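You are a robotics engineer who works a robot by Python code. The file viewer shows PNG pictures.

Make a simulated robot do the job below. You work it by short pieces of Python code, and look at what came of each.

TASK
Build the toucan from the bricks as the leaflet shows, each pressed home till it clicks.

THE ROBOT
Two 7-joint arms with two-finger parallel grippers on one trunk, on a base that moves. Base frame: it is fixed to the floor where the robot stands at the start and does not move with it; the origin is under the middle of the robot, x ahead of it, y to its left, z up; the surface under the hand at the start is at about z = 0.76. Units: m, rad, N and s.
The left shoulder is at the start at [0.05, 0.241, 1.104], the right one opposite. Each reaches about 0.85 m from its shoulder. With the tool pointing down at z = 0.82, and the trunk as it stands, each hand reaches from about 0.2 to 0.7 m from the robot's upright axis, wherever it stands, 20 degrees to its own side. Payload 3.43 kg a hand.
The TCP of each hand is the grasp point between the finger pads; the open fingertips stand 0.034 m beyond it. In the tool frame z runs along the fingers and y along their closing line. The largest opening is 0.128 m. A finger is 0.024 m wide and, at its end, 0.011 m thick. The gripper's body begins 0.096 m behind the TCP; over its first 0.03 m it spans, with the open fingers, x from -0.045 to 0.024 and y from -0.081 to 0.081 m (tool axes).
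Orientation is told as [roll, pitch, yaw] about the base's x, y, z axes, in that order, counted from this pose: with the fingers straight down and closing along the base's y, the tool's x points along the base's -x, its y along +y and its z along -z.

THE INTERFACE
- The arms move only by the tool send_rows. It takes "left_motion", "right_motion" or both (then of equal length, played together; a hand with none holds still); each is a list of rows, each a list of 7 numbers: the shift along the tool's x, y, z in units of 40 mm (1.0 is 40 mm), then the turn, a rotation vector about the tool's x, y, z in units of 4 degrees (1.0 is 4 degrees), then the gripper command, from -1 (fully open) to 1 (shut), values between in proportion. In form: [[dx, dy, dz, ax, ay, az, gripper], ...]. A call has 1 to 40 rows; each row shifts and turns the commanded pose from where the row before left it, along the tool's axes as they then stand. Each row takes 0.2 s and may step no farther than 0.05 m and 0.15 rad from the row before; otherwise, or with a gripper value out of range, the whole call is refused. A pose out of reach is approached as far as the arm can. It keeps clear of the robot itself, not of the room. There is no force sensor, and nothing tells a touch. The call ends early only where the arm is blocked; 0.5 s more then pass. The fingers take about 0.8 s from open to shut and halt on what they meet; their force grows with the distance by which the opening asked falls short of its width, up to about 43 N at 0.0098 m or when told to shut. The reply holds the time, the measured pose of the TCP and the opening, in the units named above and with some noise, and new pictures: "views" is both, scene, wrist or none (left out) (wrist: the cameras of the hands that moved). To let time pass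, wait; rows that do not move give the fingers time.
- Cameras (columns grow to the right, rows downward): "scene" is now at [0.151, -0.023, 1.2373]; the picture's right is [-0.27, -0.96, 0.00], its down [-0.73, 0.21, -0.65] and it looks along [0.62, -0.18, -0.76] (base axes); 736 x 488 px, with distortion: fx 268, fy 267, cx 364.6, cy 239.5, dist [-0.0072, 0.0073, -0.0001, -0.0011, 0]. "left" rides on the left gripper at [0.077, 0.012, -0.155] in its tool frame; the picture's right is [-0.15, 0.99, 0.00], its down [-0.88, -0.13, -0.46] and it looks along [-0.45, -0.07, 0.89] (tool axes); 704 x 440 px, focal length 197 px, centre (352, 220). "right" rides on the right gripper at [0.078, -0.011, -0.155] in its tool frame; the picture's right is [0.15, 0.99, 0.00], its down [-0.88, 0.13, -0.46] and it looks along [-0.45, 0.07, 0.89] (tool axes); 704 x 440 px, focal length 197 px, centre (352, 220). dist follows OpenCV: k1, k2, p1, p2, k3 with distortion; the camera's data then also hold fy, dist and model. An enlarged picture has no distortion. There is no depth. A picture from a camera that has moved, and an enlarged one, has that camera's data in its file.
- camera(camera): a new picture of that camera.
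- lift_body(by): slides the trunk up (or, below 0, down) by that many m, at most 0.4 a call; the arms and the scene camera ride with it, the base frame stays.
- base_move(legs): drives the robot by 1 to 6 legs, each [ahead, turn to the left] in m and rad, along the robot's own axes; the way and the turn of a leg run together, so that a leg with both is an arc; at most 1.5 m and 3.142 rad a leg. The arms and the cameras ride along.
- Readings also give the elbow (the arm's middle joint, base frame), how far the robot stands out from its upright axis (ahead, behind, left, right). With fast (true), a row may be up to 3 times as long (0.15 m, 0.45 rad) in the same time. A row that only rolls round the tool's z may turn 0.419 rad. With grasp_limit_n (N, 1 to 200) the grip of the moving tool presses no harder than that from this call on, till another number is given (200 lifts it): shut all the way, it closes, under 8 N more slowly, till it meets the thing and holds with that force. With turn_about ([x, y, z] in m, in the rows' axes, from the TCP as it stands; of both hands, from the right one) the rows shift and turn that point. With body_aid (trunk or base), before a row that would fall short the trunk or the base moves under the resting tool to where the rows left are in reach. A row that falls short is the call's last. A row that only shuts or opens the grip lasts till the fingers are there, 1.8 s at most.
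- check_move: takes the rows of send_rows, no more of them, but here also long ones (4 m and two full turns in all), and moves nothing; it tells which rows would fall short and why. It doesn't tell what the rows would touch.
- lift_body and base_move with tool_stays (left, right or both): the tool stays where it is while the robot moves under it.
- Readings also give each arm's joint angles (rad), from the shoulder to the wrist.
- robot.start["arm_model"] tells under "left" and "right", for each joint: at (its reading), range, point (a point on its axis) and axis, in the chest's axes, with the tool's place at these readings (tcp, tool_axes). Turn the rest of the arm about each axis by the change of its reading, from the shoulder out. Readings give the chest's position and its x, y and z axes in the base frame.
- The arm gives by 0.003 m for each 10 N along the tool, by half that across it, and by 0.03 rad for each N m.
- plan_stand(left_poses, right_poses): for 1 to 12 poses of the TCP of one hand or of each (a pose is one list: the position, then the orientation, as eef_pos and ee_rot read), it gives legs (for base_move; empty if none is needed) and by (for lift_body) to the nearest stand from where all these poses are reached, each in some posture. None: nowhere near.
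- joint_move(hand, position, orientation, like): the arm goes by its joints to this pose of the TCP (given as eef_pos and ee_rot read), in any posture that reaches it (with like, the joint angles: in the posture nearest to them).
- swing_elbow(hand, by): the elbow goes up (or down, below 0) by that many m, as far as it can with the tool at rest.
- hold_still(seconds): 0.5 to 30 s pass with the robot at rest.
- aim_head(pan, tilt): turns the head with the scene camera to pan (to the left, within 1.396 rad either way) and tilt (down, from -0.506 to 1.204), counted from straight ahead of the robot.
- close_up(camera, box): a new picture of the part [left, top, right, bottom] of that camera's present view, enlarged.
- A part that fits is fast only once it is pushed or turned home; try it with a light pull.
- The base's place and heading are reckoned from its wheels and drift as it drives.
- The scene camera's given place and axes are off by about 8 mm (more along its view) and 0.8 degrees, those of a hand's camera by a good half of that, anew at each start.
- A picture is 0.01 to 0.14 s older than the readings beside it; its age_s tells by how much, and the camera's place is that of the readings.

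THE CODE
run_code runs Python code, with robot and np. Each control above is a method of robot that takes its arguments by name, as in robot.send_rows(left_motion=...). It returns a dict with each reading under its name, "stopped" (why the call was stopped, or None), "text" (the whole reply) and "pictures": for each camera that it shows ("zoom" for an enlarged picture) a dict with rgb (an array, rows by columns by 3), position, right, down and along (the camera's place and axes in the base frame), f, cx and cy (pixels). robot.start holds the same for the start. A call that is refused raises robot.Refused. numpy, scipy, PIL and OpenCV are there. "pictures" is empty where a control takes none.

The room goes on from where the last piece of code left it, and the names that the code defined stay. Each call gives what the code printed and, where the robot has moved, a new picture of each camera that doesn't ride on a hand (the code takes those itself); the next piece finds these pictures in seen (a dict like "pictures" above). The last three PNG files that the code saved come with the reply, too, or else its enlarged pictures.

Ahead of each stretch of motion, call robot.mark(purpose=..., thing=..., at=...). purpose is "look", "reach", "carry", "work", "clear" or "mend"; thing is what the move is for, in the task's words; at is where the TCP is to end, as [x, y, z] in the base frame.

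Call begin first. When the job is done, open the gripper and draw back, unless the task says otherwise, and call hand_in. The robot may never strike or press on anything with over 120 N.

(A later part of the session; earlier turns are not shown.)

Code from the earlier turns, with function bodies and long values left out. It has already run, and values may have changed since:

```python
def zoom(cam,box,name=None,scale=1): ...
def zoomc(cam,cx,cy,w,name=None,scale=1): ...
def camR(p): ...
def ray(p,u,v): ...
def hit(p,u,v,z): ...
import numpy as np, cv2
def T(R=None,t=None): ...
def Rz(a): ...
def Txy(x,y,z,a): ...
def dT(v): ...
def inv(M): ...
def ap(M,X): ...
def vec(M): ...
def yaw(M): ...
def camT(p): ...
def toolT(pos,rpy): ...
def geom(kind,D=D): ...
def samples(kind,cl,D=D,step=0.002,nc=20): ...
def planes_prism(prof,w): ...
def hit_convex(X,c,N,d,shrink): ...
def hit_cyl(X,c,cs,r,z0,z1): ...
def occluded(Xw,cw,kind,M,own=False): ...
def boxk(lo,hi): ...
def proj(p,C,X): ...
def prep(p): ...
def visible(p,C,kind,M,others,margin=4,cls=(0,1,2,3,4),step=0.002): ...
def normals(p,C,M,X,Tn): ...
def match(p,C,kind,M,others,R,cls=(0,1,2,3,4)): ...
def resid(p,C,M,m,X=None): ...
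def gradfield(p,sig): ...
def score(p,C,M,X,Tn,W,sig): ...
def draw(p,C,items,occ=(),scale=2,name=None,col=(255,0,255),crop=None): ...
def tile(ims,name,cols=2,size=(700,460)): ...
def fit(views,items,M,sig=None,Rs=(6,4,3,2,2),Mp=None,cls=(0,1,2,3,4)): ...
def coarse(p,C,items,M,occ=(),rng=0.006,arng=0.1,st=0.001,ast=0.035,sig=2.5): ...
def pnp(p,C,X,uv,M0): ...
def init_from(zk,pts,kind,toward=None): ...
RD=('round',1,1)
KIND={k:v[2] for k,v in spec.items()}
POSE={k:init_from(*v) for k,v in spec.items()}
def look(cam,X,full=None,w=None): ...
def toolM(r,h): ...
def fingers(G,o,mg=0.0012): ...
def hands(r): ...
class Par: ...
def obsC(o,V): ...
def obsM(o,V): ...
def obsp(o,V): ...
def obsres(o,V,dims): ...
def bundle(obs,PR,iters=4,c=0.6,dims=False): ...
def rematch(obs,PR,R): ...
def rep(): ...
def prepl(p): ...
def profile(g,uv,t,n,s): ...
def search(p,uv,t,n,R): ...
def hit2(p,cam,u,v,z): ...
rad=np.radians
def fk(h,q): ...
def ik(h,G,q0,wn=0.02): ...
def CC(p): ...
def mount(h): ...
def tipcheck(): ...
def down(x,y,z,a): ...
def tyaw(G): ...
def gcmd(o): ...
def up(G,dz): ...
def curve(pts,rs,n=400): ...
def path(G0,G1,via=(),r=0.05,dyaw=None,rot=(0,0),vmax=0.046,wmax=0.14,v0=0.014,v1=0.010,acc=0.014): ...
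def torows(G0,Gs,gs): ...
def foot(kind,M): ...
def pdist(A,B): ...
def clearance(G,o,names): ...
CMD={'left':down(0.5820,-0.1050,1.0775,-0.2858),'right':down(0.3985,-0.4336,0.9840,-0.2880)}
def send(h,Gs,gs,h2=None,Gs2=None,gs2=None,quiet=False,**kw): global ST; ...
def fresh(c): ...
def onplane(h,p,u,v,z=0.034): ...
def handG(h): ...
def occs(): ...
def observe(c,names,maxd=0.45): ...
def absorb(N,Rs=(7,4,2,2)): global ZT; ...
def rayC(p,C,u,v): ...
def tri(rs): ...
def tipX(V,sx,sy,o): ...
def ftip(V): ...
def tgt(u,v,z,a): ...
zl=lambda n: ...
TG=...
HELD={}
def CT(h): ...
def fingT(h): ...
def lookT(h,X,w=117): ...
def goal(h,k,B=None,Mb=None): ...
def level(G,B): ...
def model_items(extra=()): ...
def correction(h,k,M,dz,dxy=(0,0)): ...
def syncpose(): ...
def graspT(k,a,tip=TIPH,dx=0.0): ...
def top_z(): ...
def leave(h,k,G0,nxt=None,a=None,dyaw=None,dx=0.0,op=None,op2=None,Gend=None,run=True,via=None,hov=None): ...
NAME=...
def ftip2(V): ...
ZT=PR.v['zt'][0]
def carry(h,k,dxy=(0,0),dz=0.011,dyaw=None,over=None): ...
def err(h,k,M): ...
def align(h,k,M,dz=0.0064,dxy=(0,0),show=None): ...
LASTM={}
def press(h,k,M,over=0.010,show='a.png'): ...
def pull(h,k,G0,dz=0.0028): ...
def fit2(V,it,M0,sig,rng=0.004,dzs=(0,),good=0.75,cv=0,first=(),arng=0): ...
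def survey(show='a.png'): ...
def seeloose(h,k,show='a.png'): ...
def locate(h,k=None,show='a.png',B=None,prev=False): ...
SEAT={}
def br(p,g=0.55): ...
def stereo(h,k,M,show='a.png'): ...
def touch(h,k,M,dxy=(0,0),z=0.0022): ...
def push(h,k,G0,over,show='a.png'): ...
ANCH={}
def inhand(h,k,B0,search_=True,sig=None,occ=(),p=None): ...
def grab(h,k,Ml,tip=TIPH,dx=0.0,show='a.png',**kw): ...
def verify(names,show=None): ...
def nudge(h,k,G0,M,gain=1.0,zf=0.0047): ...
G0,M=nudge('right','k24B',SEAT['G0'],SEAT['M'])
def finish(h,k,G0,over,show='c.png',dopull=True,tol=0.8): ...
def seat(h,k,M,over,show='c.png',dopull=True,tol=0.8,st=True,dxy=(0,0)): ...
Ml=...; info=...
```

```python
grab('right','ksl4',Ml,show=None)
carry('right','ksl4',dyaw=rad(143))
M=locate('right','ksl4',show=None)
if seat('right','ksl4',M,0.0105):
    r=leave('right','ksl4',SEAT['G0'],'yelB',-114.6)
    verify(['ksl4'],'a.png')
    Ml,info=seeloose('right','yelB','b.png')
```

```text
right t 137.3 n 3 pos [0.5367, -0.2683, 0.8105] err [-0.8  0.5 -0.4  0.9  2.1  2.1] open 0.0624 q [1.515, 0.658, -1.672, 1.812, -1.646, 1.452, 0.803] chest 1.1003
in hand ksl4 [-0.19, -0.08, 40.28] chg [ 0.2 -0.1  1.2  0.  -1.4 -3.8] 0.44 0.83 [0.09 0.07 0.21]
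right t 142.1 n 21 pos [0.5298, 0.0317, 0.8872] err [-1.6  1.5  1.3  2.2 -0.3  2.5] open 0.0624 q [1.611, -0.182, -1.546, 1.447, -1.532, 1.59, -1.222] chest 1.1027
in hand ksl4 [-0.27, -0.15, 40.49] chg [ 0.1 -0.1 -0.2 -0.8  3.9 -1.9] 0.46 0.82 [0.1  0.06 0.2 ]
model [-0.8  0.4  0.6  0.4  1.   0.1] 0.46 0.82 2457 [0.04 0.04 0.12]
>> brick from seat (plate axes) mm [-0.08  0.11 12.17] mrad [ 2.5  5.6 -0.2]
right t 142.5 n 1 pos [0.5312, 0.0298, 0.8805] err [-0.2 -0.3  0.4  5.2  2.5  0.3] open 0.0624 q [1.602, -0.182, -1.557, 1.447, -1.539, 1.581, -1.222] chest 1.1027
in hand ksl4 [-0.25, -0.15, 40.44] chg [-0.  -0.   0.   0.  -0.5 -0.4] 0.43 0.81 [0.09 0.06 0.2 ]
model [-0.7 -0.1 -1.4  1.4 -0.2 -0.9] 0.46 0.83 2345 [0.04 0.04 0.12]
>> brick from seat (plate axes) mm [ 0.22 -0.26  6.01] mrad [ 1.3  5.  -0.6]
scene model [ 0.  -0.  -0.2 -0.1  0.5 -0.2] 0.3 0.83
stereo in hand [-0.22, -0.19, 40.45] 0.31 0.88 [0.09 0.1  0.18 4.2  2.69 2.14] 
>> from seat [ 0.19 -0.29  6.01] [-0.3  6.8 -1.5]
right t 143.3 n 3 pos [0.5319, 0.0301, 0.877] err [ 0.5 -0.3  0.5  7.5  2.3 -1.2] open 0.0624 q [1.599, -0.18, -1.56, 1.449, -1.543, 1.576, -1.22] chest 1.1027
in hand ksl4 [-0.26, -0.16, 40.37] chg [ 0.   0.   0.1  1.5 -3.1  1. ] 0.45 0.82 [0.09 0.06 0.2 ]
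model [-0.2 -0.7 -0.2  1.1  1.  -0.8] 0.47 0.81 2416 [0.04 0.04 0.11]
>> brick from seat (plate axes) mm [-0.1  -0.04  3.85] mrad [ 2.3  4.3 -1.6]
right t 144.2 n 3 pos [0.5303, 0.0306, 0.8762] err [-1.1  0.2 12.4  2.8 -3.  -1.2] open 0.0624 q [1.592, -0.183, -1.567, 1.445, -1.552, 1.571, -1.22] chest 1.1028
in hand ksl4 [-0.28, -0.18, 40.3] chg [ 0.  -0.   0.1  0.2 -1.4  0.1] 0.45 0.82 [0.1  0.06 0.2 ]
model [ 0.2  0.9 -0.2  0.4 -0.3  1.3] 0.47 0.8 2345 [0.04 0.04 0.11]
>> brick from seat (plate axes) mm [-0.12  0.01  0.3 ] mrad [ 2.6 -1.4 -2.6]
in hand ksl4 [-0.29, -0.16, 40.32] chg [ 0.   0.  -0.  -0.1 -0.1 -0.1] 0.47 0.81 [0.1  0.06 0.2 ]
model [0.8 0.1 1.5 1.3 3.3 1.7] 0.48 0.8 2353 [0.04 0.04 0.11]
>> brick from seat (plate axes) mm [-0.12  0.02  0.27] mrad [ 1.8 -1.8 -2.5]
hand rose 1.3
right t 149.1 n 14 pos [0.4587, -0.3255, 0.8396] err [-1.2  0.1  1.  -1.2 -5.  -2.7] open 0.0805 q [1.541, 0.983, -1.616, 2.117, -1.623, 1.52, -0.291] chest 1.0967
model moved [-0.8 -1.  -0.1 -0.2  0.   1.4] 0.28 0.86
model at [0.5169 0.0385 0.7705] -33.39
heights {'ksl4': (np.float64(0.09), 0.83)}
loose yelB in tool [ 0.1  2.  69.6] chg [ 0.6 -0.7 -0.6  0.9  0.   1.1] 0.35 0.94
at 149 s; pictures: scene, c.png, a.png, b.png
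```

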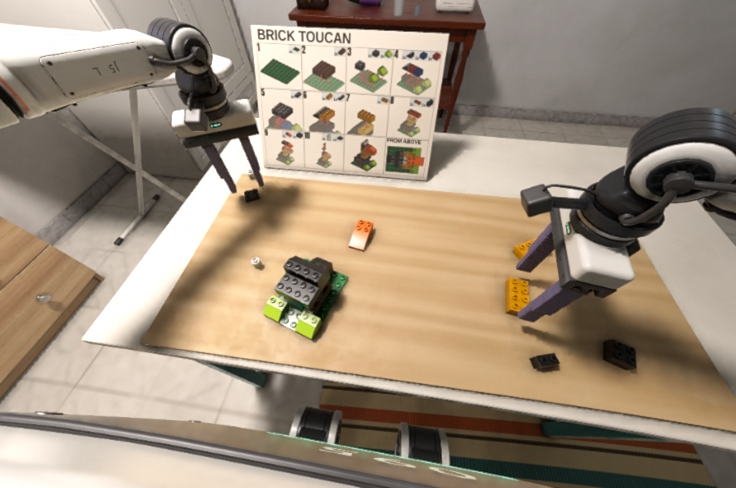

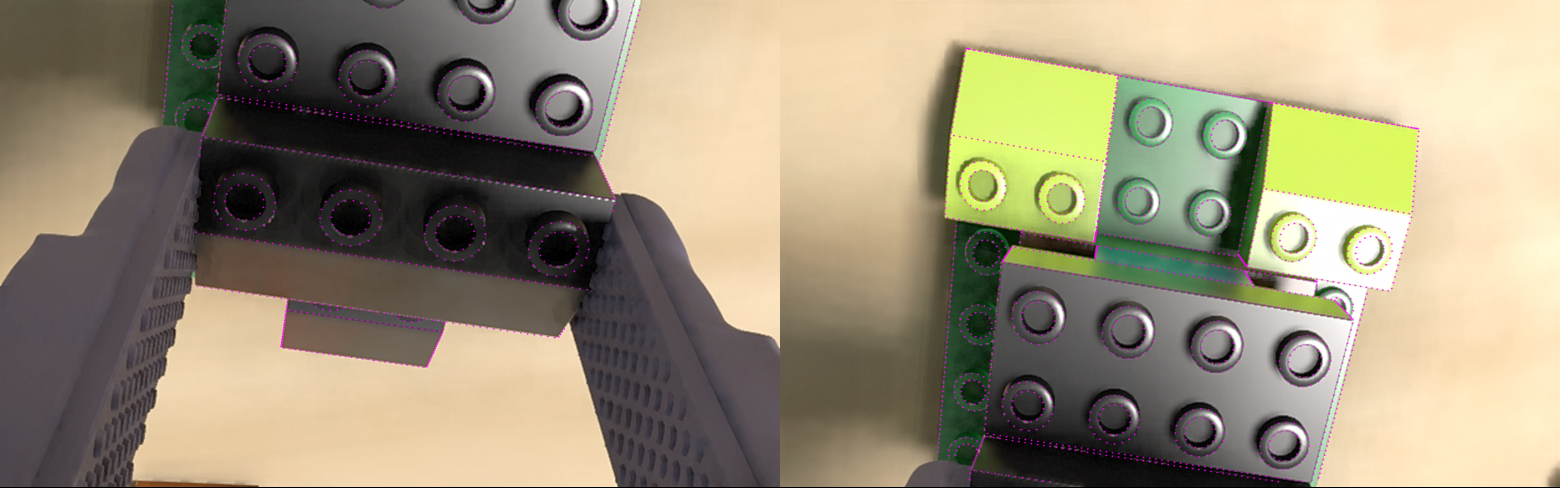

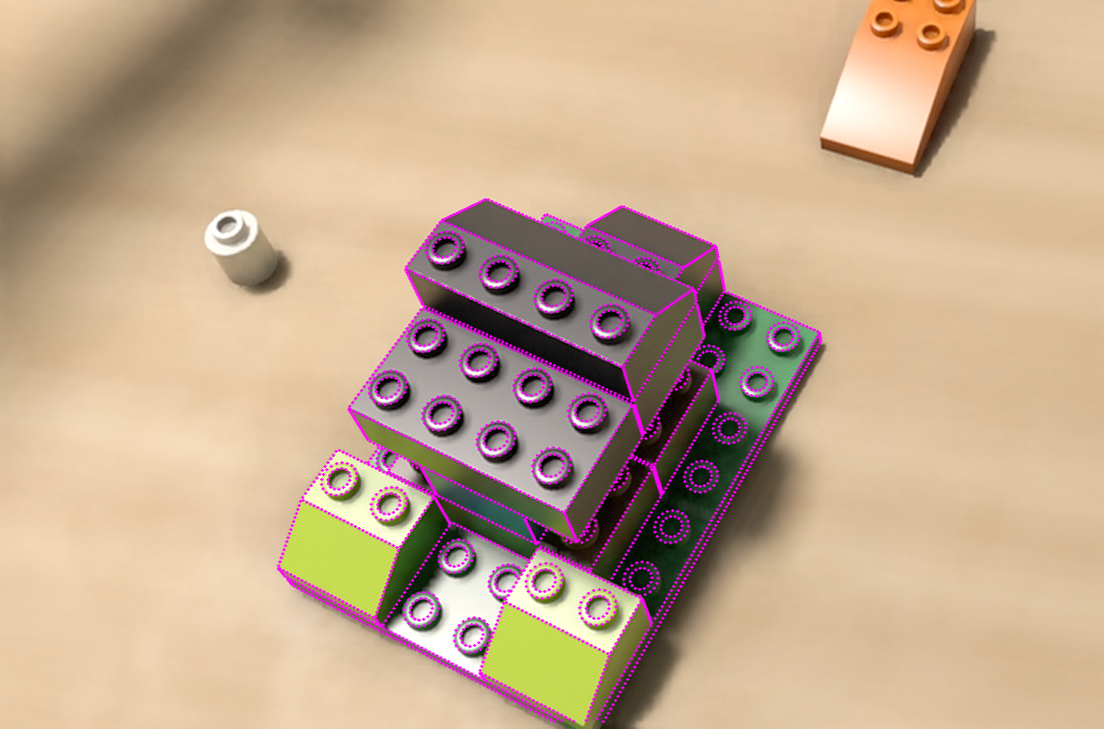

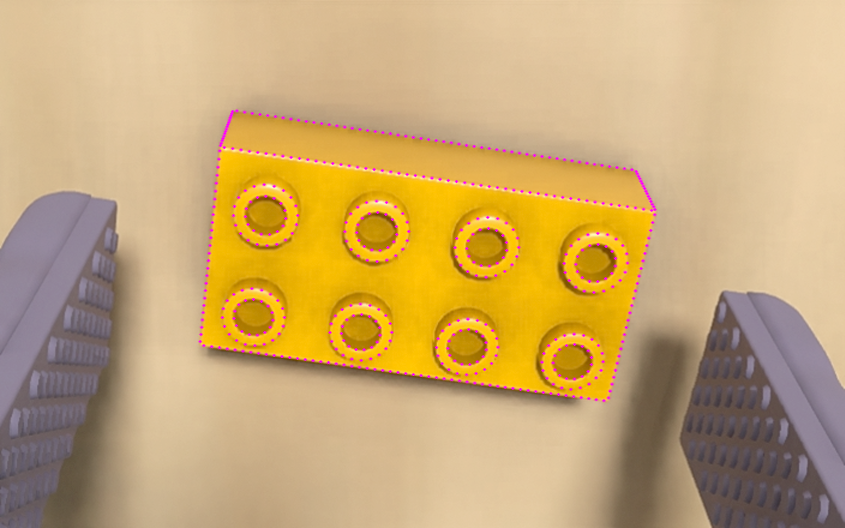

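```python
grab('right','yelB',Ml,show=None)
carry('right','yelB',dxy=(-0.004,0))
M=locate('right','yelB',show=None)
if seat('right','yelB',M,0.0105):
    r=leave('right','yelB',SEAT['G0'],'yelA',-75.6,dx=0.008)
    verify(['yelB'],'a.png')
    Ml,info=seeloose('right','yelA','b.png')
```

```text
right t 151.0 n 3 pos [0.461, -0.3247, 0.8119] err [-0.8  1.7  1.4 -0.7 -4.1 -3.5] open 0.0625 q [1.484, 0.972, -1.644, 2.091, -1.689, 1.47, -0.302] chest 1.0967
in hand yelB [-0.65, -0.05, 41.26] chg [ 0.   0.7  0.2  1.1 -0.4  1.7] 0.27 0.93 [0.07 0.12 0.23]
right t 154.3 n 14 pos [0.5002, 0.0497, 0.8871] err [ 0.5 -0.2  0.2  1.9  1.1  3.5] open 0.0625 q [1.627, -0.222, -1.539, 1.511, -1.515, 1.592, -1.112] chest 1.0984
in hand yelB [-0.64, -0.09, 41.14] chg [ 0.  -0.   0.1 -1.4 -0.4 -0.2] 0.42 0.86 [0.07 0.13 0.25]
model [-0.6 -0.1 -0.7 -0.  -0.2 -0.4] 0.42 0.86 2157 [0.05 0.05 0.11]
>> brick from seat (plate axes) mm [-4.    0.19 12.47] mrad [-1.2  1.7  2.1]
right t 154.9 n 1 pos [0.5027, 0.0474, 0.8809] err [-0.2 -0.1  0.1 -2.2  3.9  2.6] open 0.0625 q [1.616, -0.216, -1.553, 1.51, -1.524, 1.581, -1.121] chest 1.0984
in hand yelB [-0.65, -0.09, 41.16] chg [ 0.   0.  -0.   0.   0.   0.1] 0.44 0.86 [0.07 0.13 0.25]
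model [ 0.   0.2 -0.5  1.2  0.2  2. ] 0.4 0.89 2195 [0.04 0.04 0.1 ]
>> brick from seat (plate axes) mm [-0.19 -0.55  5.6 ] mrad [-2.2  3.   1.6]
scene model [-0.   0.  -0.1  0.6  0.1  0.2] 0.28 0.86
stereo in hand [-0.55, -0.16, 41.03] 0.37 0.86 [0.09 0.08 0.13 3.33 4.14 1.92] 
>> from seat [-0.3  -0.61  5.73] [-6.1  6.1  0.3]
right t 155.6 n 3 pos [0.503, 0.0481, 0.8788] err [-0.5  0.2  1.3  2.8  0.6  1.9] open 0.0625 q [1.613, -0.215, -1.557, 1.511, -1.529, 1.576, -1.119] chest 1.0985
in hand yelB [-0.65, -0.09, 41.15] chg [-0.1  0.1 -0.1  3.   4.   1.4] 0.44 0.86 [0.07 0.13 0.25]
model [-0.1  0.4 -0.7  0.5  0.2  2.9] 0.4 0.89 2165 [0.04 0.04 0.1 ]
>> brick from seat (plate axes) mm [-0.01 -0.12  3.57] mrad [-1.1  2.3 -1.5]
right t 156.6 n 3 pos [0.5023, 0.0483, 0.8743] err [-1.2  0.4  9.5  2.8  0.6  1.9] open 0.0625 q [1.606, -0.216, -1.564, 1.504, -1.534, 1.571, -1.124] chest 1.0982
in hand yelB [-0.67, -0.1, 41.19] chg [ 0.   0.  -0.   0.1  0.1  0.1] 0.41 0.85 [0.07 0.13 0.25]
model [-0.2 -0.6  0.2  0.3  1.1  2.9] 0.39 0.87 2138 [0.04 0.05 0.1 ]
>> brick from seat (plate axes) mm [-0.02  0.05 -0.  ] mrad [ 0.9  1.7 -1.4]
in hand yelB [-0.66, -0.08, 41.16] chg [-0.  -0.   0.  -0.1 -0.1 -0.2] 0.41 0.86 [0.07 0.13 0.25]
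model [ 0.9 -0.2  3.  -3.6  0.2  3.8] 0.37 0.89 2158 [0.04 0.05 0.1 ]
>> brick from seat (plate axes) mm [-0.05  0.04  0.09] mrad [ 1.2  1.4 -1.8]
hand rose 2.9
right t 161.5 n 14 pos [0.5522, -0.4123, 0.8391] err [-0.8 -2.1  0.5  1.4  2.4 -0.5] open 0.0483 q [1.489, 0.878, -1.543, 1.609, -1.623, 1.541, -1.377] chest 1.1031
model moved [ 0.5 -0.1 -0.1 -0.5  0.4 -5.2] 0.23 0.88
model at [0.5173 0.0381 0.7705] -33.69
heights {'yelB': (np.float64(0.11), 0.92)}
loose yelA in tool [ 9.2  1.2 68.8] chg [-1.2 -0.1 -0.6 -0.2  0.3  0. ] 0.34 0.94
at 162 s; pictures: scene, c.png, a.png, b.png
```

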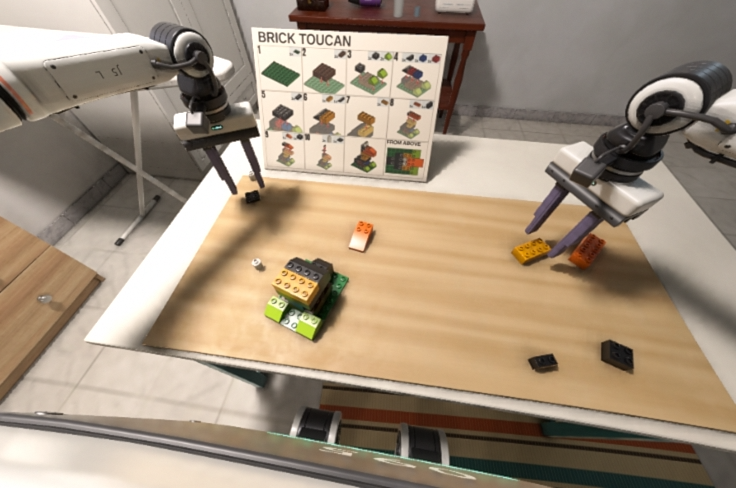

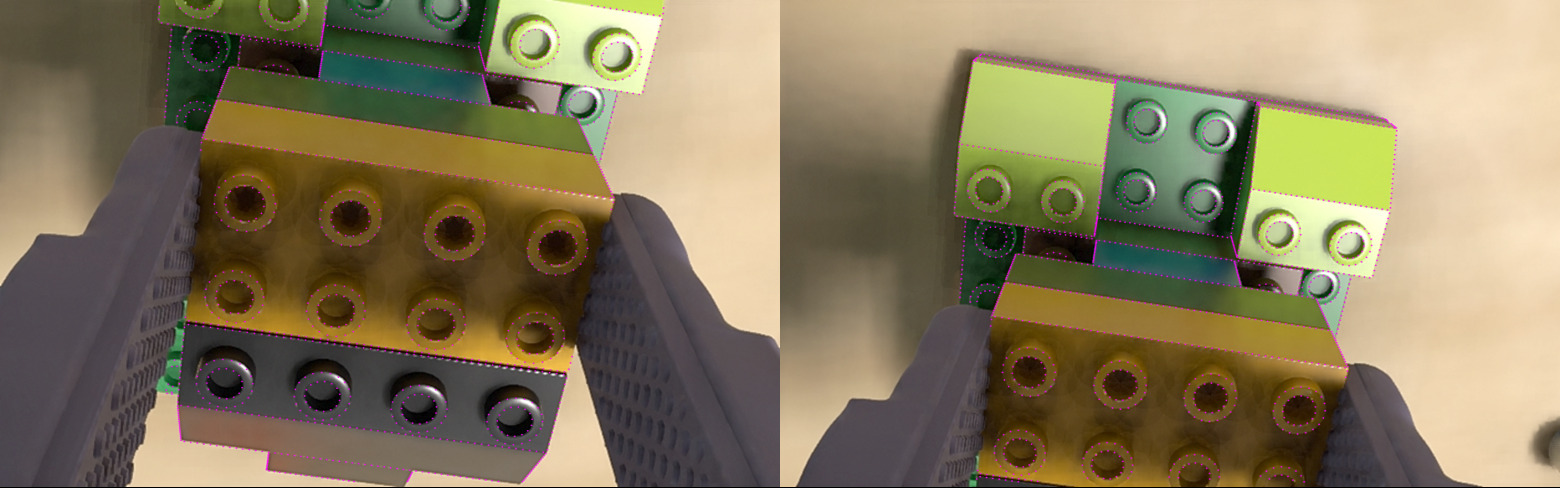

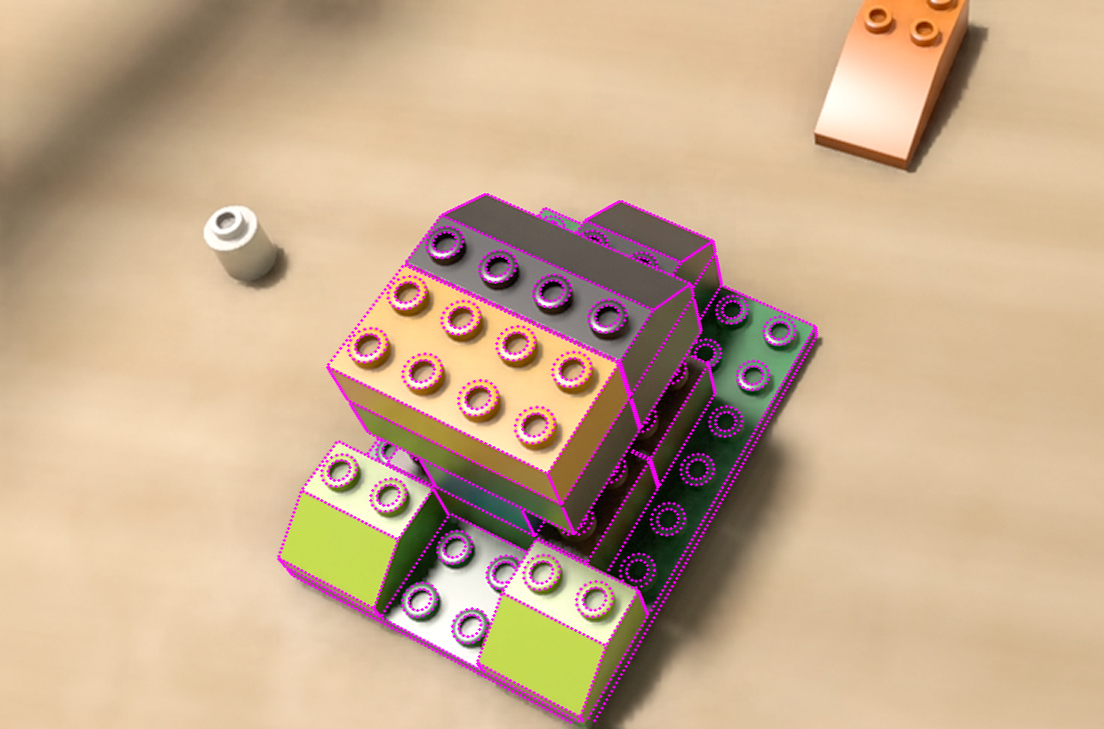

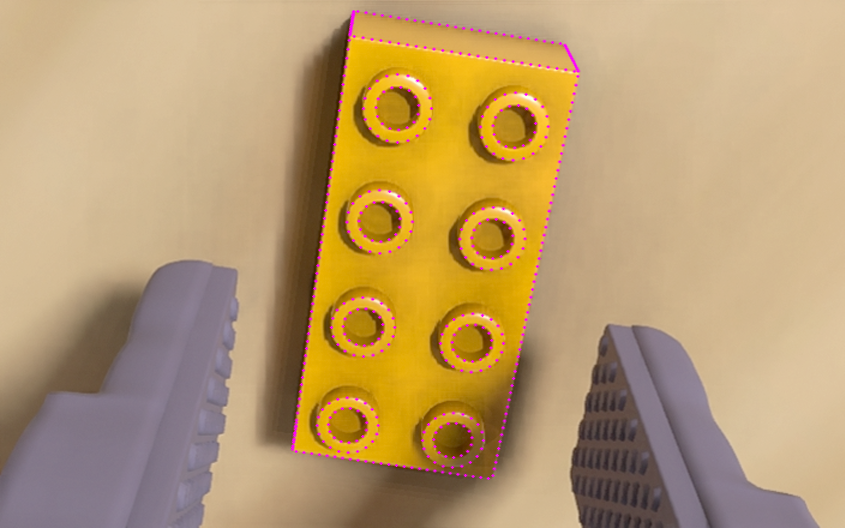

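```python
def winw(k,B):
    lx=abs(B[0,0])*KIND[k][1]+abs(B[0,1])*KIND[k][2];ly=abs(B[1,0])*KIND[k][1]+abs(B[1,1])*KIND[k][2]
    return max(lx*16*1.1/0.625+28,ly*16*1.1+30)
def inhand(h,k,B0,search_=True,sig=None,occ=(),p=None):
    X=ap(B0,np.array([0,0,0.014 if KIND[k][0]!='plate' else 0.006]));w=winw(k,B0)
    p=lookT(h,X,w=max(117,w+10));C=CT(h);oc=fingT(h)+list(occ);it=[(KIND[k],np.eye(4))];V=[(p,C,oc)]
    if w>130: V+=[(lookT(h,X+[x,0,0]),C,oc) for x in(-0.015,0.015)]
    elif k[0]in'ke': V.append((lookT(h,X+[-0.002,0,-0.004],w=max(w-12,56)),C,oc))
    if search_: ANCH[h]=B0
    sg=np.array([.002,.002,.0012,.003,.003,.006 if KIND[k]!=RD else 1e-4])
    if KIND[k]==RD: sg[3:5]=0.01
    B,info=fit2(V,it,B0,sg,rng=0.003,dzs=(0,.0012,-.0012),first=() if search_ else (B0,),good=0.7)
    if SEAT.get('free'): sg[3:5]=0.05
    B,info=fit(V,it,B,sig=sg,Rs=(2,2),Mp=T(ANCH[h][:3,:3],B[:3,3]))
    e=vec(inv(B0)@B)
    print('in hand',k,np.round(B[:3,3]*1000,2).tolist(),'chg',np.round(e*1000,1),info['med'],info['inl'],info['sd'][:3])
    return B,p
def stereo(h,k,M,show='a.png'):
    "the held brick against the model, from the hand camera and the scene camera"
    fresh('scene');G=handG(h);it=model_items();B=HELD[h]
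    Mw=G@M;oc=occs()+[(KIND[k],G@B)]
    zc=(top_z()-ZT)/2
    pa=look('scene',Mw[:3,3]+[0,0,zc*0.9],w=max(135,135+zc*900));C=CC(pa)
    pb_=look('scene',ap(G@B,np.array([0,0,0.005])),w=122)
    Ms,info=fit2([(pa,C,oc),(pb_,C,oc)],it,Mw,[.003,.003,.002,.01,.01,.01],dzs=(0,.0015,-.0015))
    print('scene model',np.round(vec(inv(POSE['base'])@Ms)*1000,1),info['med'],info['inl'])
    if info['inl']<0.65: print('stereo skipped');return B
    Cs=M@inv(Ms)@C     # scene camera in the tool frame
    oc2=fingT(h)+[(kk,M@L) for kk,L in it]
    ph=lookT(h,ap(B,np.array([0,0,0.016 if KIND[k][0]!='plate' else 0.006])),w=max(winw(k,B),70))
    B2,info=fit([(ph,CT(h),oc2),(pb_,Cs,oc2)],[(KIND[k],np.eye(4))],B,sig=[.002,.002,.002,.006,.006,.008 if KIND[k]!=RD else 1e-4],Rs=(4,3,2,2,2))
    E=inv(M@TG[k])@B2
    print('stereo in hand',np.round(B2[:3,3]*1000,2).tolist(),info['med'],info['inl'],info['sd'][:3],'\n>> from seat',np.round(TG[k][:3,:3]@E[:3,3]*1000,2),np.round(TG[k][:3,:3]@vec(E)[3:]*1000,1))
    items=[(kk,M@L) for kk,L in it]+[(KIND[k],B2)]
    if show: tile([draw(ph,CT(h),items,fingT(h)),draw(pb_,Cs,items,fingT(h))],show,2,(780,515))
    return B2 if info['inl']>0.6 else B
grab('right','yelA',Ml,show=None,dx=0.008)
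carry('right','yelA')
M=locate('right','yelA',show='b.png')
if seat('right','yelA',M,0.0095):
    r=leave('right','yelA',SEAT['G0'],'k12',0.3)
    verify(['yelA'],'a.png')
    Ml,info=seeloose('right','k12','b.png')
```

```text
right t 163.4 n 3 pos [0.5527, -0.4078, 0.8121] err [-1.2  1.   0.8 -1.   3.9 -0.3] open 0.0304 q [1.442, 0.864, -1.56, 1.597, -1.658, 1.489, -1.374] chest 1.1031
in hand yelA [7.17, -0.1, 41.41] chg [ 0.8 -0.1  0.1  0.4  1.   0. ] 0.34 0.91 [0.08 0.06 0.16]
right t 166.6 n 14 pos [0.5108, 0.044, 0.9076] err [ 0.8  0.9  1.4  1.4  3.9 -0.9] open 0.0304 q [1.639, -0.209, -1.506, 1.482, -1.506, 1.625, -1.143] chest 1.1036
in hand yelA [7.17, -0.1, 41.43] chg [-0.   0.  -0.  -0.3  1.   0.1] 0.42 0.81 [0.09 0.06 0.17]
model [ 0.6  0.8 -1.1  1.   0.4  0.8] 0.4 0.86 1986 [0.05 0.05 0.17]
>> brick from seat (plate axes) mm [ 0.1   1.15 13.59] mrad [ 0.3  4.3 -0.7]
right t 167.2 n 1 pos [0.509, 0.0435, 0.8991] err [-0.3  1.3  0.1  1.4  3.9 -1.6] open 0.0304 q [1.625, -0.202, -1.522, 1.497, -1.517, 1.611, -1.134] chest 1.1036
in hand yelA [7.17, -0.09, 41.37] chg [-0.   0.   0.1 -0.1 -0.6  0. ] 0.43 0.82 [0.09 0.06 0.17]
model [ 0.4  0.7  1.3  0.6 -1.8  0.3] 0.4 0.88 2045 [0.05 0.04 0.14]
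>> brick from seat (plate axes) mm [-0.91 -1.42  4.75] mrad [-0.3  3.7 -1.3]
scene model [ 0.  -0.1 -0.  -1.1  0.9  0.3] 0.29 0.85
stereo in hand [7.04, -0.07, 41.66] 0.37 0.86 [0.08 0.1  0.14] 
>> from seat [-0.78 -1.39  4.47] [-0.1  3.3 -1.2]
right t 168.0 n 3 pos [0.5113, 0.0433, 0.899] err [ 0.6  0.4  2.1  0.3  2.2 -4.8] open 0.0304 q [1.625, -0.208, -1.522, 1.487, -1.518, 1.611, -1.141] chest 1.1037
in hand yelA [7.15, -0.09, 41.4] chg [-0.1 -0.   0.3 -0.3  0.3 -0. ] 0.42 0.82 [0.09 0.06 0.17]
model [-0.3  0.8 -0.5  1.  -0.6 -0.7] 0.4 0.87 2015 [0.05 0.04 0.14]
>> brick from seat (plate axes) mm [0.3  0.69 4.57] mrad [ 0.2  3.6 -1.1]
on the stud tops: nudge
right t 169.0 n 3 pos [0.5098, 0.0436, 0.8975] err [-0.3  1.1  0.6  1.4  3.9 -4.8] open 0.0304 q [1.623, -0.206, -1.524, 1.492, -1.52, 1.609, -1.138] chest 1.1036
in hand yelA [7.17, -0.09, 41.38] chg [-0.  -0.   0.  -0.1  0.1  0. ] 0.43 0.82 [0.09 0.06 0.17]
model [-0.6  1.1 -0.4  1.   1.3 -2.9] 0.41 0.87 2021 [0.05 0.04 0.14]
>> brick from seat (plate axes) mm [-0.14  0.    3.71] mrad [-0.3  4.2 -0.1]
right t 169.9 n 3 pos [0.5102, 0.0445, 0.8942] err [ 0.1  2.   9.   4.7 -1.9 -4.8] open 0.0304 q [1.618, -0.208, -1.532, 1.491, -1.527, 1.602, -1.138] chest 1.1038
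in hand yelA [7.17, -0.1, 41.37] chg [ 0.  -0.   0.  -0.1 -0.6  0.2] 0.43 0.81 [0.09 0.06 0.17]
model [-1.2  0.1 -0.8 -0.5 -0.1 -1.4] 0.41 0.86 1967 [0.05 0.04 0.14]
>> brick from seat (plate axes) mm [-0.13  0.05  0.23] mrad [ 1.7  1.1 -0.1]
in hand yelA [7.17, -0.09, 41.34] chg [-0.   0.   0.  -0.1  0.   0.2] 0.42 0.82 [0.09 0.06 0.17]
model [-1.4 -1.6  1.5 -2.5  4.8 -1.3] 0.4 0.85 1961 [0.05 0.04 0.14]
>> brick from seat (plate axes) mm [-0.16  0.03  0.31] mrad [1.3 1.3 0.3]
hand rose 3.9
right t 174.4 n 12 pos [0.3547, -0.3165, 0.8398] err [-0.6  1.6  1.2  1.   0.  -3.3] open 0.0484 q [1.353, 1.232, -1.47, 2.487, -1.696, 1.562, -2.178] chest 1.1039
model moved [-0.4 -0.7 -0.1 -0.4 -0.1 -1.2] 0.22 0.88
model at [0.5165 0.0377 0.7705] -33.76
heights {'yelA': (np.float64(0.05), 0.91)}
loose k12 in tool [-0.6 -1.1 68.9] chg [ 0.4  0.5 -0.3 -0.1  0.   1.5] 0.38 0.76
at 174 s; pictures: scene, c.png, a.png, b.png
```

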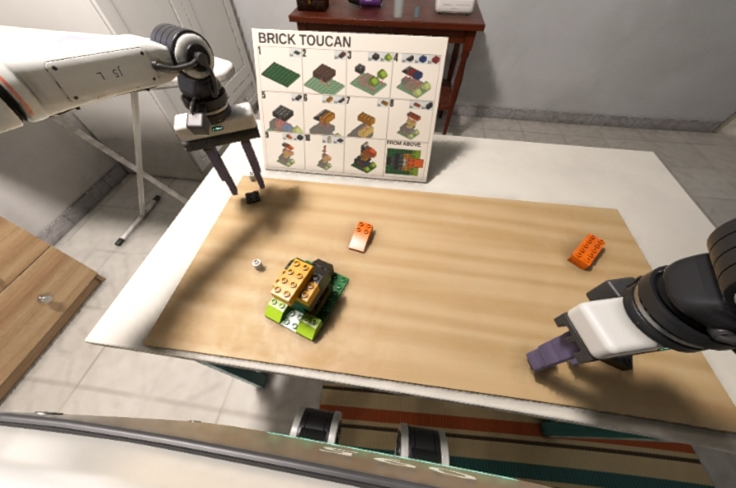

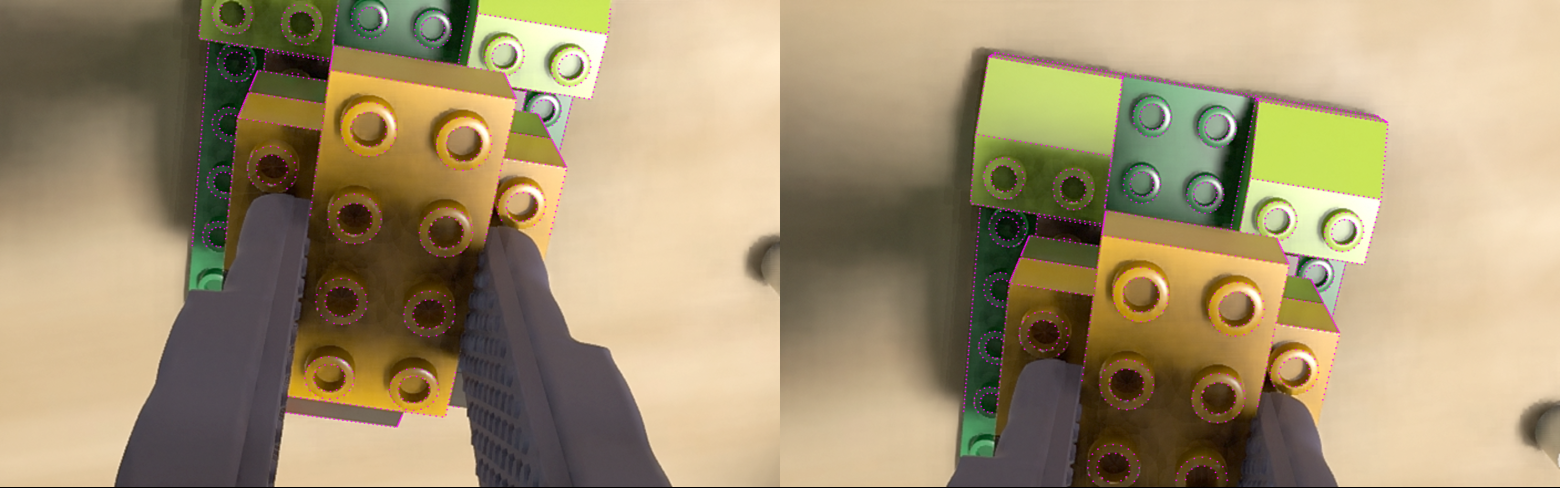

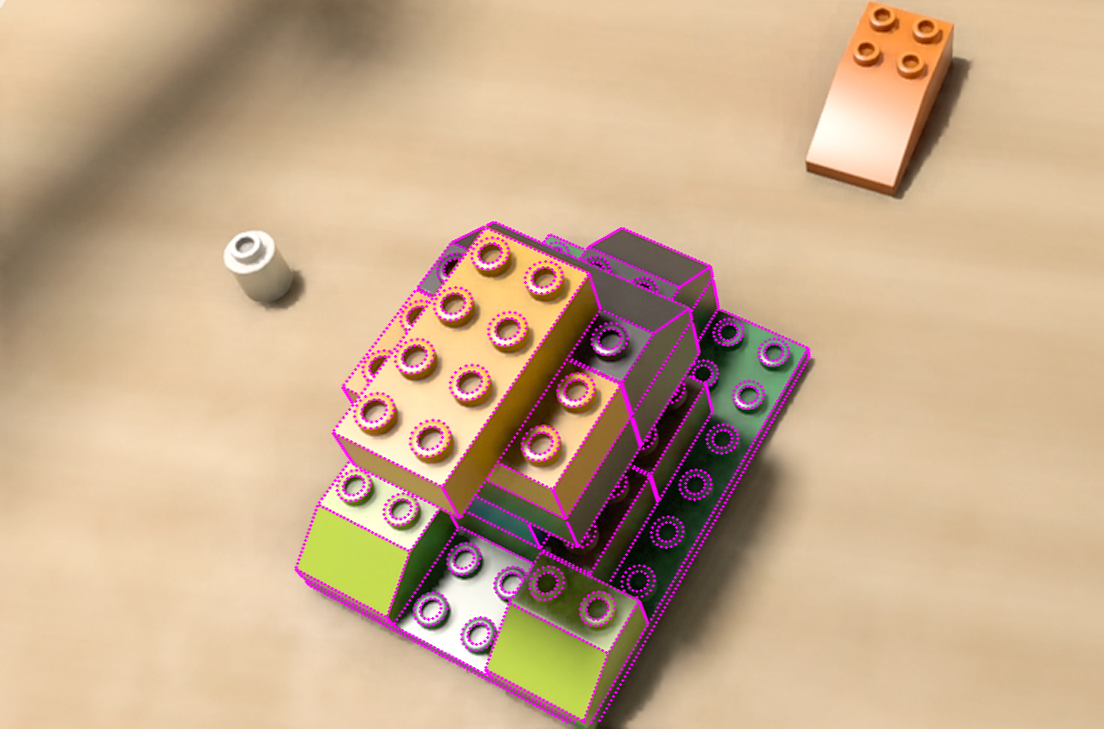

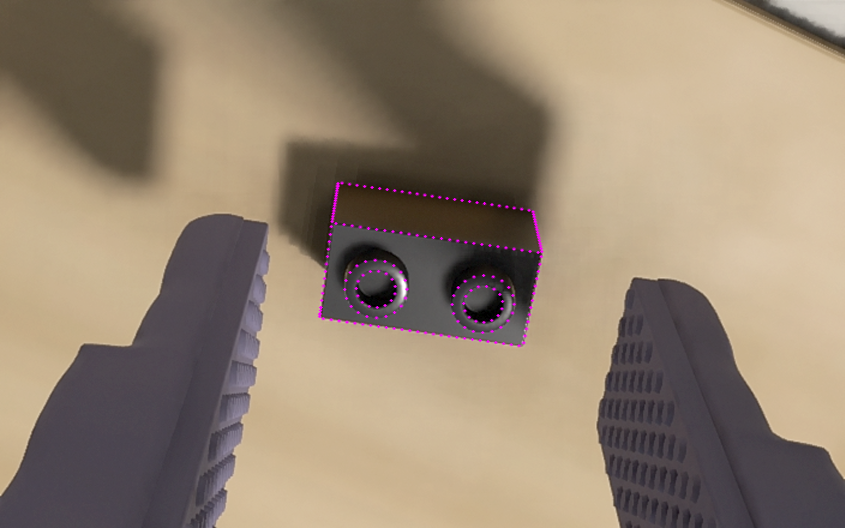

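```python
def carry(h,k,dxy=(0,0),dz=0.011,dyaw=None,lean=0.0,lift=0.05):
    "lift the brick and bring it over its seat; dxy: offset in the plate's axes, away from a neighbour"
    Gp=level(goal(h,k),HELD[h]);Gh=up(Gp,dz);off=POSE['base'][:3,:3]@np.array([dxy[0],dxy[1],0]);Gh[:3,3]+=off
    G=CMD[h];zb=HELD[h][2,3]
    zc=max(top_z()+zb+0.022,G[2,3]+0.05,Gh[2,3]+0.018)
    d=Gh[:2,3]-G[:2,3];L=np.linalg.norm(d)
    v=[[*(G[:2,3]+lean*np.array([0.96,-0.28])),G[2,3]+lift]]
    if zc-v[0][2]>0.02: v.append([*(Gh[:2,3]-d/L*min(0.12,0.75*L)),zc])
    v.append([*(Gh[:2,3]+off[:2]*0.6),zc])
    Gs=path(G,Gh,via=v,r=[0.03]+[0.04]*(len(v)-2)+[0.02],rot=(0.025,0.03),dyaw=dyaw,v1=0.007)
    robot.mark(purpose='carry',thing=NAME[k],at=[float(x) for x in Gp[:3,3]])
    send(h,Gs,1.0);fresh(h)
def align(h,k,M,dz=0.0070,dxy=(0,0),show=None):
    G1=correction(h,k,M,dz,dxy)
    robot.mark(purpose='carry',thing=NAME[k],at=[float(x) for x in G1[:3,3]])
    send(h,[G1],1.0,nocheck=True);fresh(h)
    return locate(h,k,show=show)
grab('right','k12',Ml,show='a.png')
carry('right','k12',lean=0.012)
M=locate('right','k12',show='b.png')
B2=stereo('right','k12',M,'c.png')
```

```text
right t 176.3 n 3 pos [0.3544, -0.3184, 0.8113] err [-1.5  0.9  0.1  2.   0.   0.6] open 0.0304 q [1.311, 1.229, -1.548, 2.466, -1.798, 1.499, -2.196] chest 1.1047
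in hand k12 [-0.81, -0.15, 41.41] chg [ 0.8 -0.2  0.1 -1.  -0.3  6.3] 0.63 0.61 [0.26 0.1  0.51]
right t 179.1 n 12 pos [0.5214, 0.0334, 0.9275] err [-1.2 -0.5  2.1 -0.6 -0.8  2.6] open 0.0304 q [1.656, -0.188, -1.47, 1.461, -1.497, 1.665, -1.178] chest 1.1063
in hand k12 [-0.89, -0.28, 41.53] chg [ 0.1 -0.1 -0.1 -0.3  0.3  0.4] 0.51 0.68 [0.21 0.09 0.44]
model [-1.3  0.  -0.2  1.6 -0.3  0.1] 0.42 0.87 2796 [0.05 0.04 0.15]
>> brick from seat (plate axes) mm [-0.09 -1.27 13.36] mrad [-2.   1.2  3.5]
scene model [-0.1 -0.   0.1 -0.7 -0.3 -0. ] 0.27 0.87
stereo in hand [-1.05, -0.2, 41.87] 0.49 0.66 [0.23 0.14 0.48] 
>> from seat [ 0.08 -1.2  13.02] [-4.1  1.4  6.4]
at 179 s; pictures: scene, a.png, b.png, c.png
```

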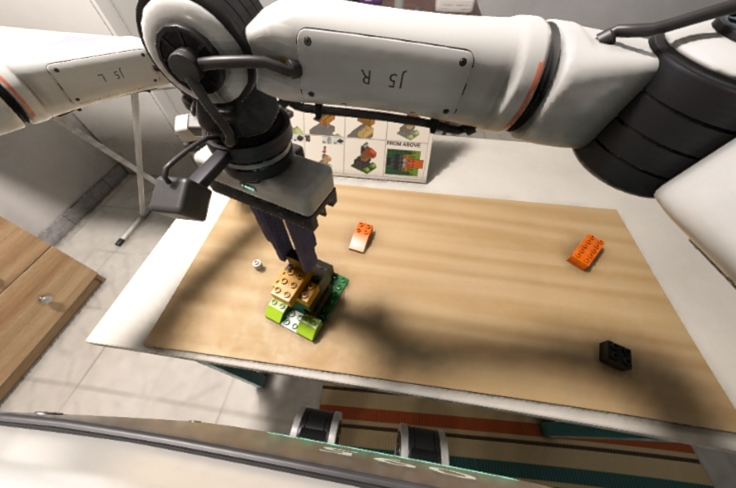

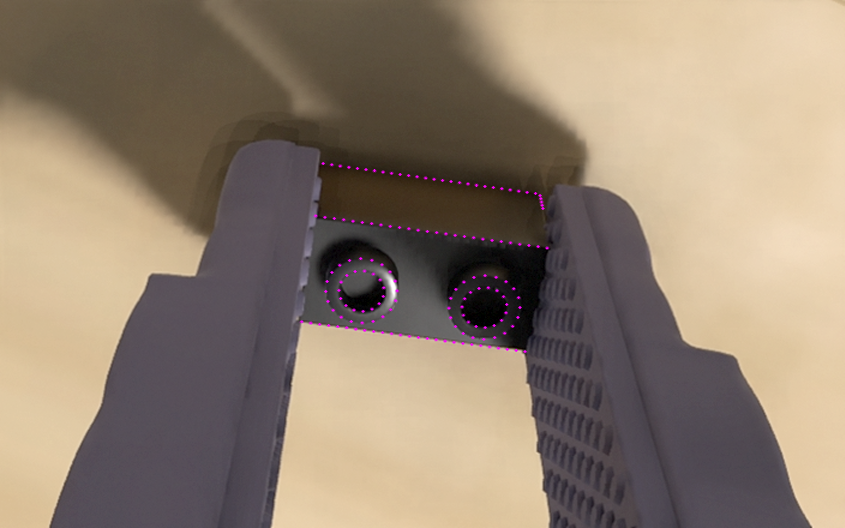

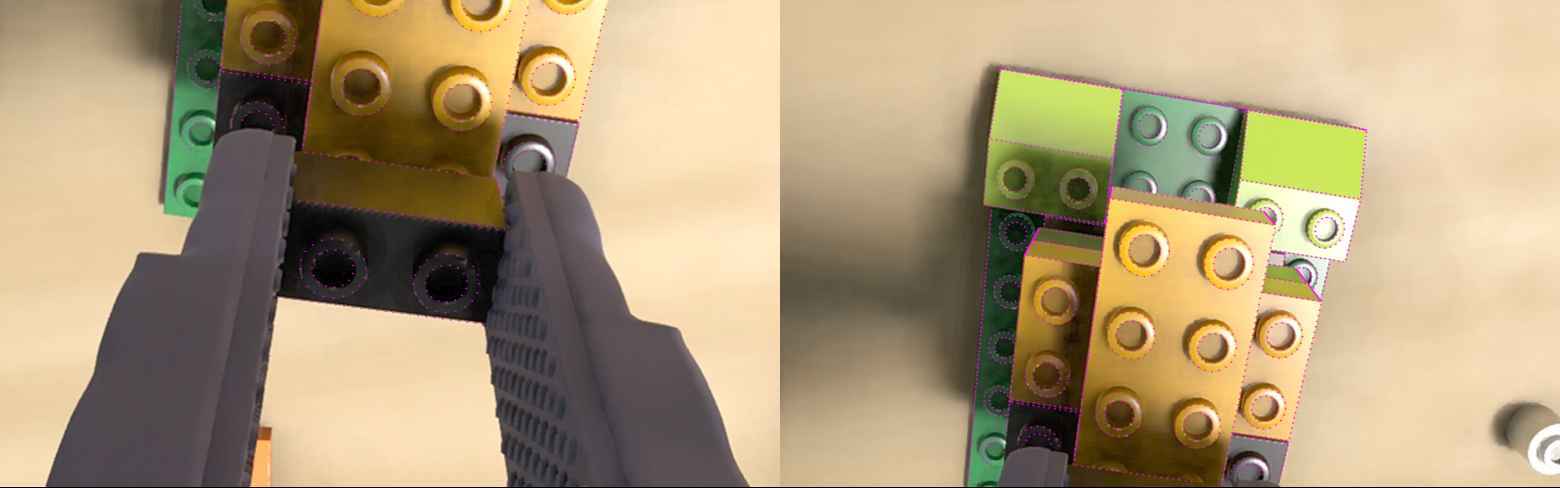

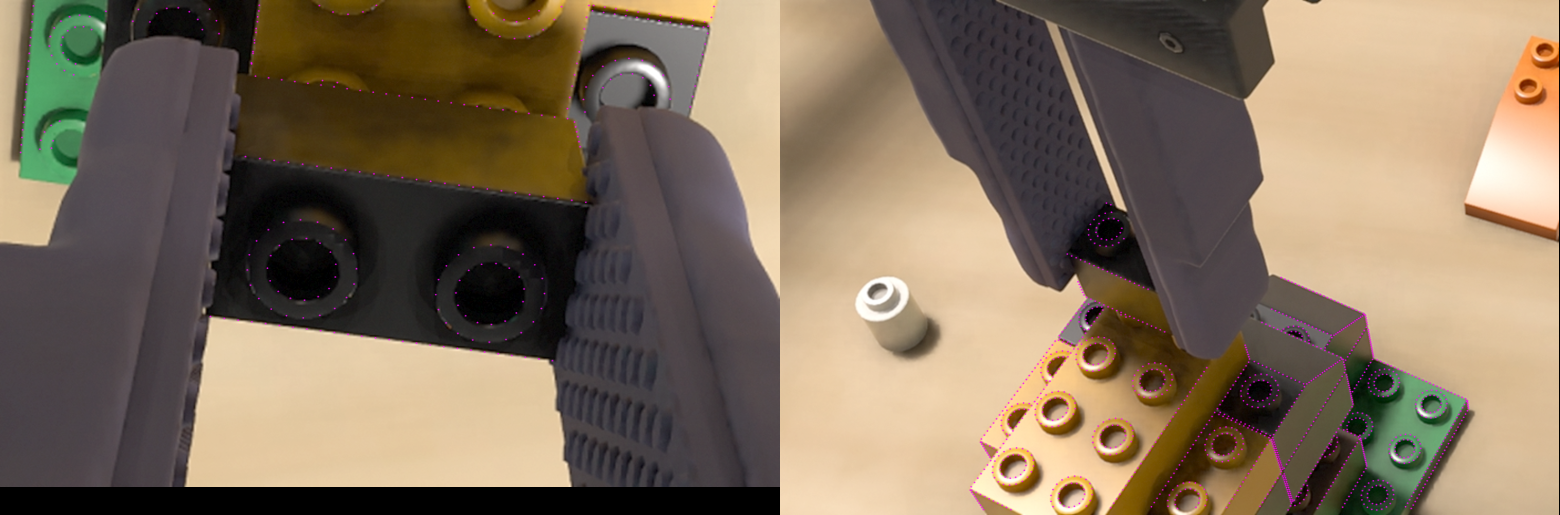

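```python
def seeloose(h,k,show='a.png'):
    "the brick's pose in the tool frame, seen from the stop above it"
    fresh(h);C=CT(h);M0=inv(handG(h))@POSE[k];oc=fingT(h);it=[(KIND[k],np.eye(4))]
    p=lookT(h,ap(M0,np.array([0,0,.012])),w=max(117,winw(k,M0)))
    M,info=fit2([(p,C,oc)],it,M0,[.003,.003,.0012,.002,.002,.01 if KIND[k]!=RD else 1e-4],dzs=(0,.0015,-.0015))
    print('loose',k,'in tool',np.round(M[:3,3]*1000,1),'chg',np.round(vec(inv(M0)@M)*1000,1),info['med'],info['inl'])
    if show: draw(p,C,[(KIND[k],M)],oc,name=show,scale=1.2)
    return M,info
if seat('right','k12',M,0.006):
    r=leave('right','k12',SEAT['G0'],'or25',-55.9,dx=0.016)
    verify(['k12'],'a.png')
    Ml,info=seeloose('right','or25','b.png')
```

```text
right t 179.7 n 1 pos [0.5231, 0.0339, 0.9189] err [-0.3 -1.  -0.2  0.8 -0.6 -1. ] open 0.0304 q [1.644, -0.192, -1.482, 1.459, -1.508, 1.653, -1.171] chest 1.1063
in hand k12 [-0.84, -0.15, 41.43] chg [-0.   0.1  0.1  0.1  0.   0.9] 0.48 0.69 [0.22 0.09 0.45]
model [-1.2  0.6  0.5  0.1  0.4 -0.9] 0.43 0.87 2578 [0.05 0.04 0.14]
>> brick from seat (plate axes) mm [0.2  0.21 5.99] mrad [-2.   0.5 -4. ]
scene model [-0.1  0.   0.  -0.7  0.1  0.1] 0.27 0.87
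stereo in hand [-0.91, -0.12, 41.59] 0.38 0.7 [0.21 0.13 0.44] 
>> from seat [0.27 0.24 5.82] [-2.7  1.2 -0.7]
right t 180.6 n 3 pos [0.5225, 0.0344, 0.9175] err [-0.5 -0.4  1.9  2.5 -1.7 -1.6] open 0.0304 q [1.641, -0.19, -1.485, 1.461, -1.511, 1.649, -1.171] chest 1.1064
in hand k12 [-0.74, -0.18, 41.14] chg [-0.2 -0.1  0.5  0.6 -1.  -3.4] 0.55 0.62 [0.22 0.09 0.48]
model [ 0.1  1.4 -0.5  1.7  0.2 -1.3] 0.43 0.88 2546 [0.05 0.04 0.14]
>> brick from seat (plate axes) mm [-0.5  -0.11  4.29] mrad [-0.6  0.4 -3.7]
on the stud tops: nudge
right t 181.4 n 3 pos [0.5226, 0.035, 0.9181] err [-0.9  0.4  2.5  0.8 -0.6 -1.6] open 0.0304 q [1.641, -0.194, -1.485, 1.457, -1.51, 1.649, -1.171] chest 1.1063
in hand k12 [-0.77, -0.17, 41.21] chg [ 0.   0.  -0.1  0.   0.   0.1] 0.54 0.63 [0.22 0.09 0.47]
model [ 0.3  2.6 -0.5  1.3 -1.  -1.7] 0.43 0.87 2546 [0.05 0.04 0.14]
>> brick from seat (plate axes) mm [-0.49 -0.08  4.22] mrad [-1.8  0.2 -3.5]
NOT ENTERED?
at 181 s; pictures: scene, 945_zoom.png, 946_zoom.png, 947_zoom.png
```

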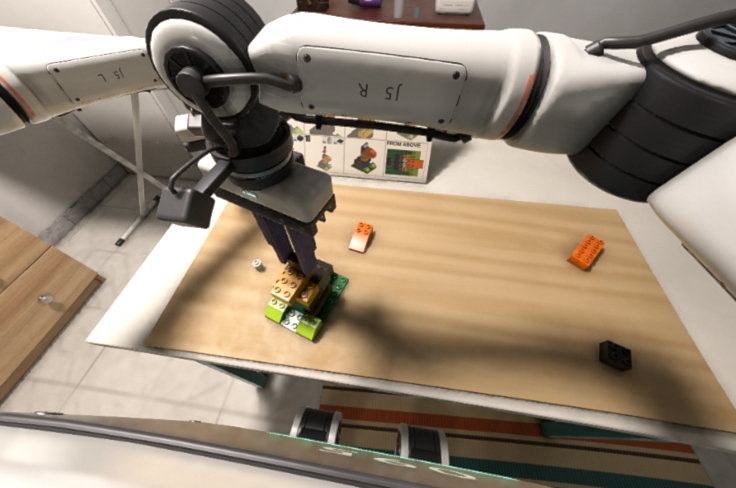

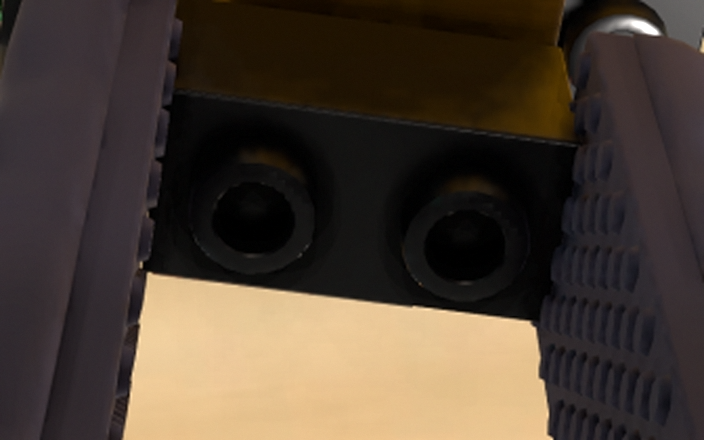

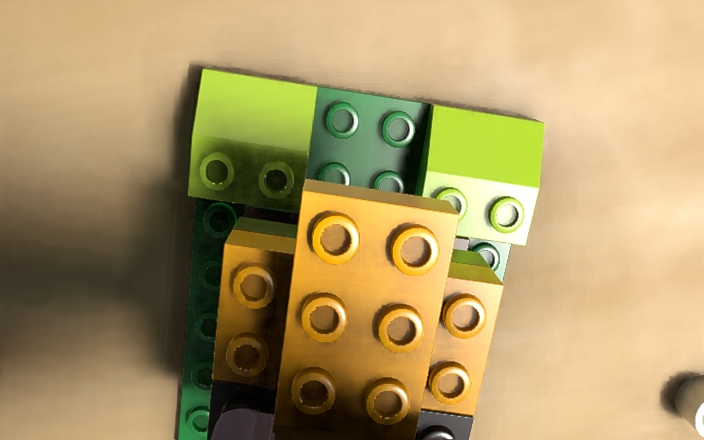

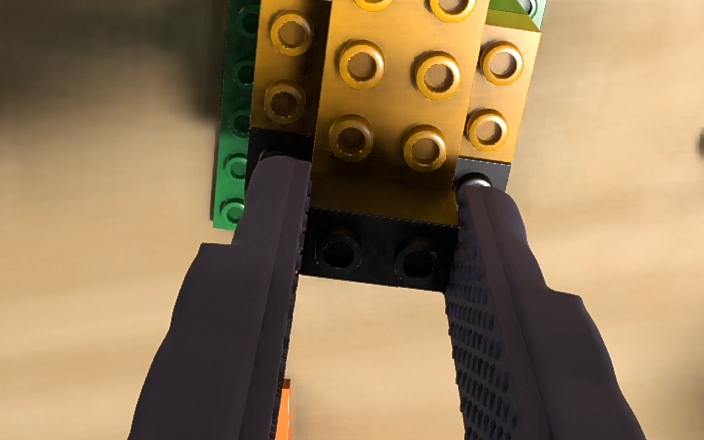

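```python
M=SEAT['M'];B2=stereo('right','k12',M,'a.png');HELD['right']=B2
e,a=err('right','k12',M)
if e[2]<4.0 and np.hypot(*e[:2])<0.45:
    M=push('right','k12',SEAT['G0'],0.006,'b.png');B2=stereo('right','k12',M,'c.png')
```

```text
scene model [ 0.1  0.7  0.1 -0.6 -0.  -0.5] 0.28 0.87
stereo in hand [-0.9, -0.13, 41.49] 0.5 0.69 [0.23 0.14 0.48] 
>> from seat [-0.36 -0.04  3.95] [-2.5  1.1  1.4]
right t 182.0 n 2 pos [0.5214, 0.0353, 0.9128] err [-2.1  0.7  5.4  4.1 -6.4 -4.6] open 0.0304 q [1.635, -0.19, -1.492, 1.463, -1.52, 1.639, -1.168] chest 1.106
in hand k12 [-0.96, -0.12, 41.66] chg [ 0.1  0.  -0.2  1.1 -0.4 -6.4] 0.62 0.63 [0.25 0.1  0.5 ]
model [ 0.1  1.3  0.8  0.  -2.  -0.6] 0.43 0.87 2591 [0.05 0.04 0.13]
>> brick from seat (plate axes) mm [-0.33 -0.03  0.7 ] mrad [ 4.9 -3.1 -5.6]
scene model [ 0.1  0.7  0.2 -1.3 -0.  -0.5] 0.26 0.87
stereo in hand [-1.33, 0.03, 42.46] 0.44 0.72 [0.24 0.14 0.45] 
>> from seat [ 0.05  0.12 -0.11] [ 5.2 -1.4 -2.4]
at 182 s; pictures: scene, a.png, b.png, c.png
```

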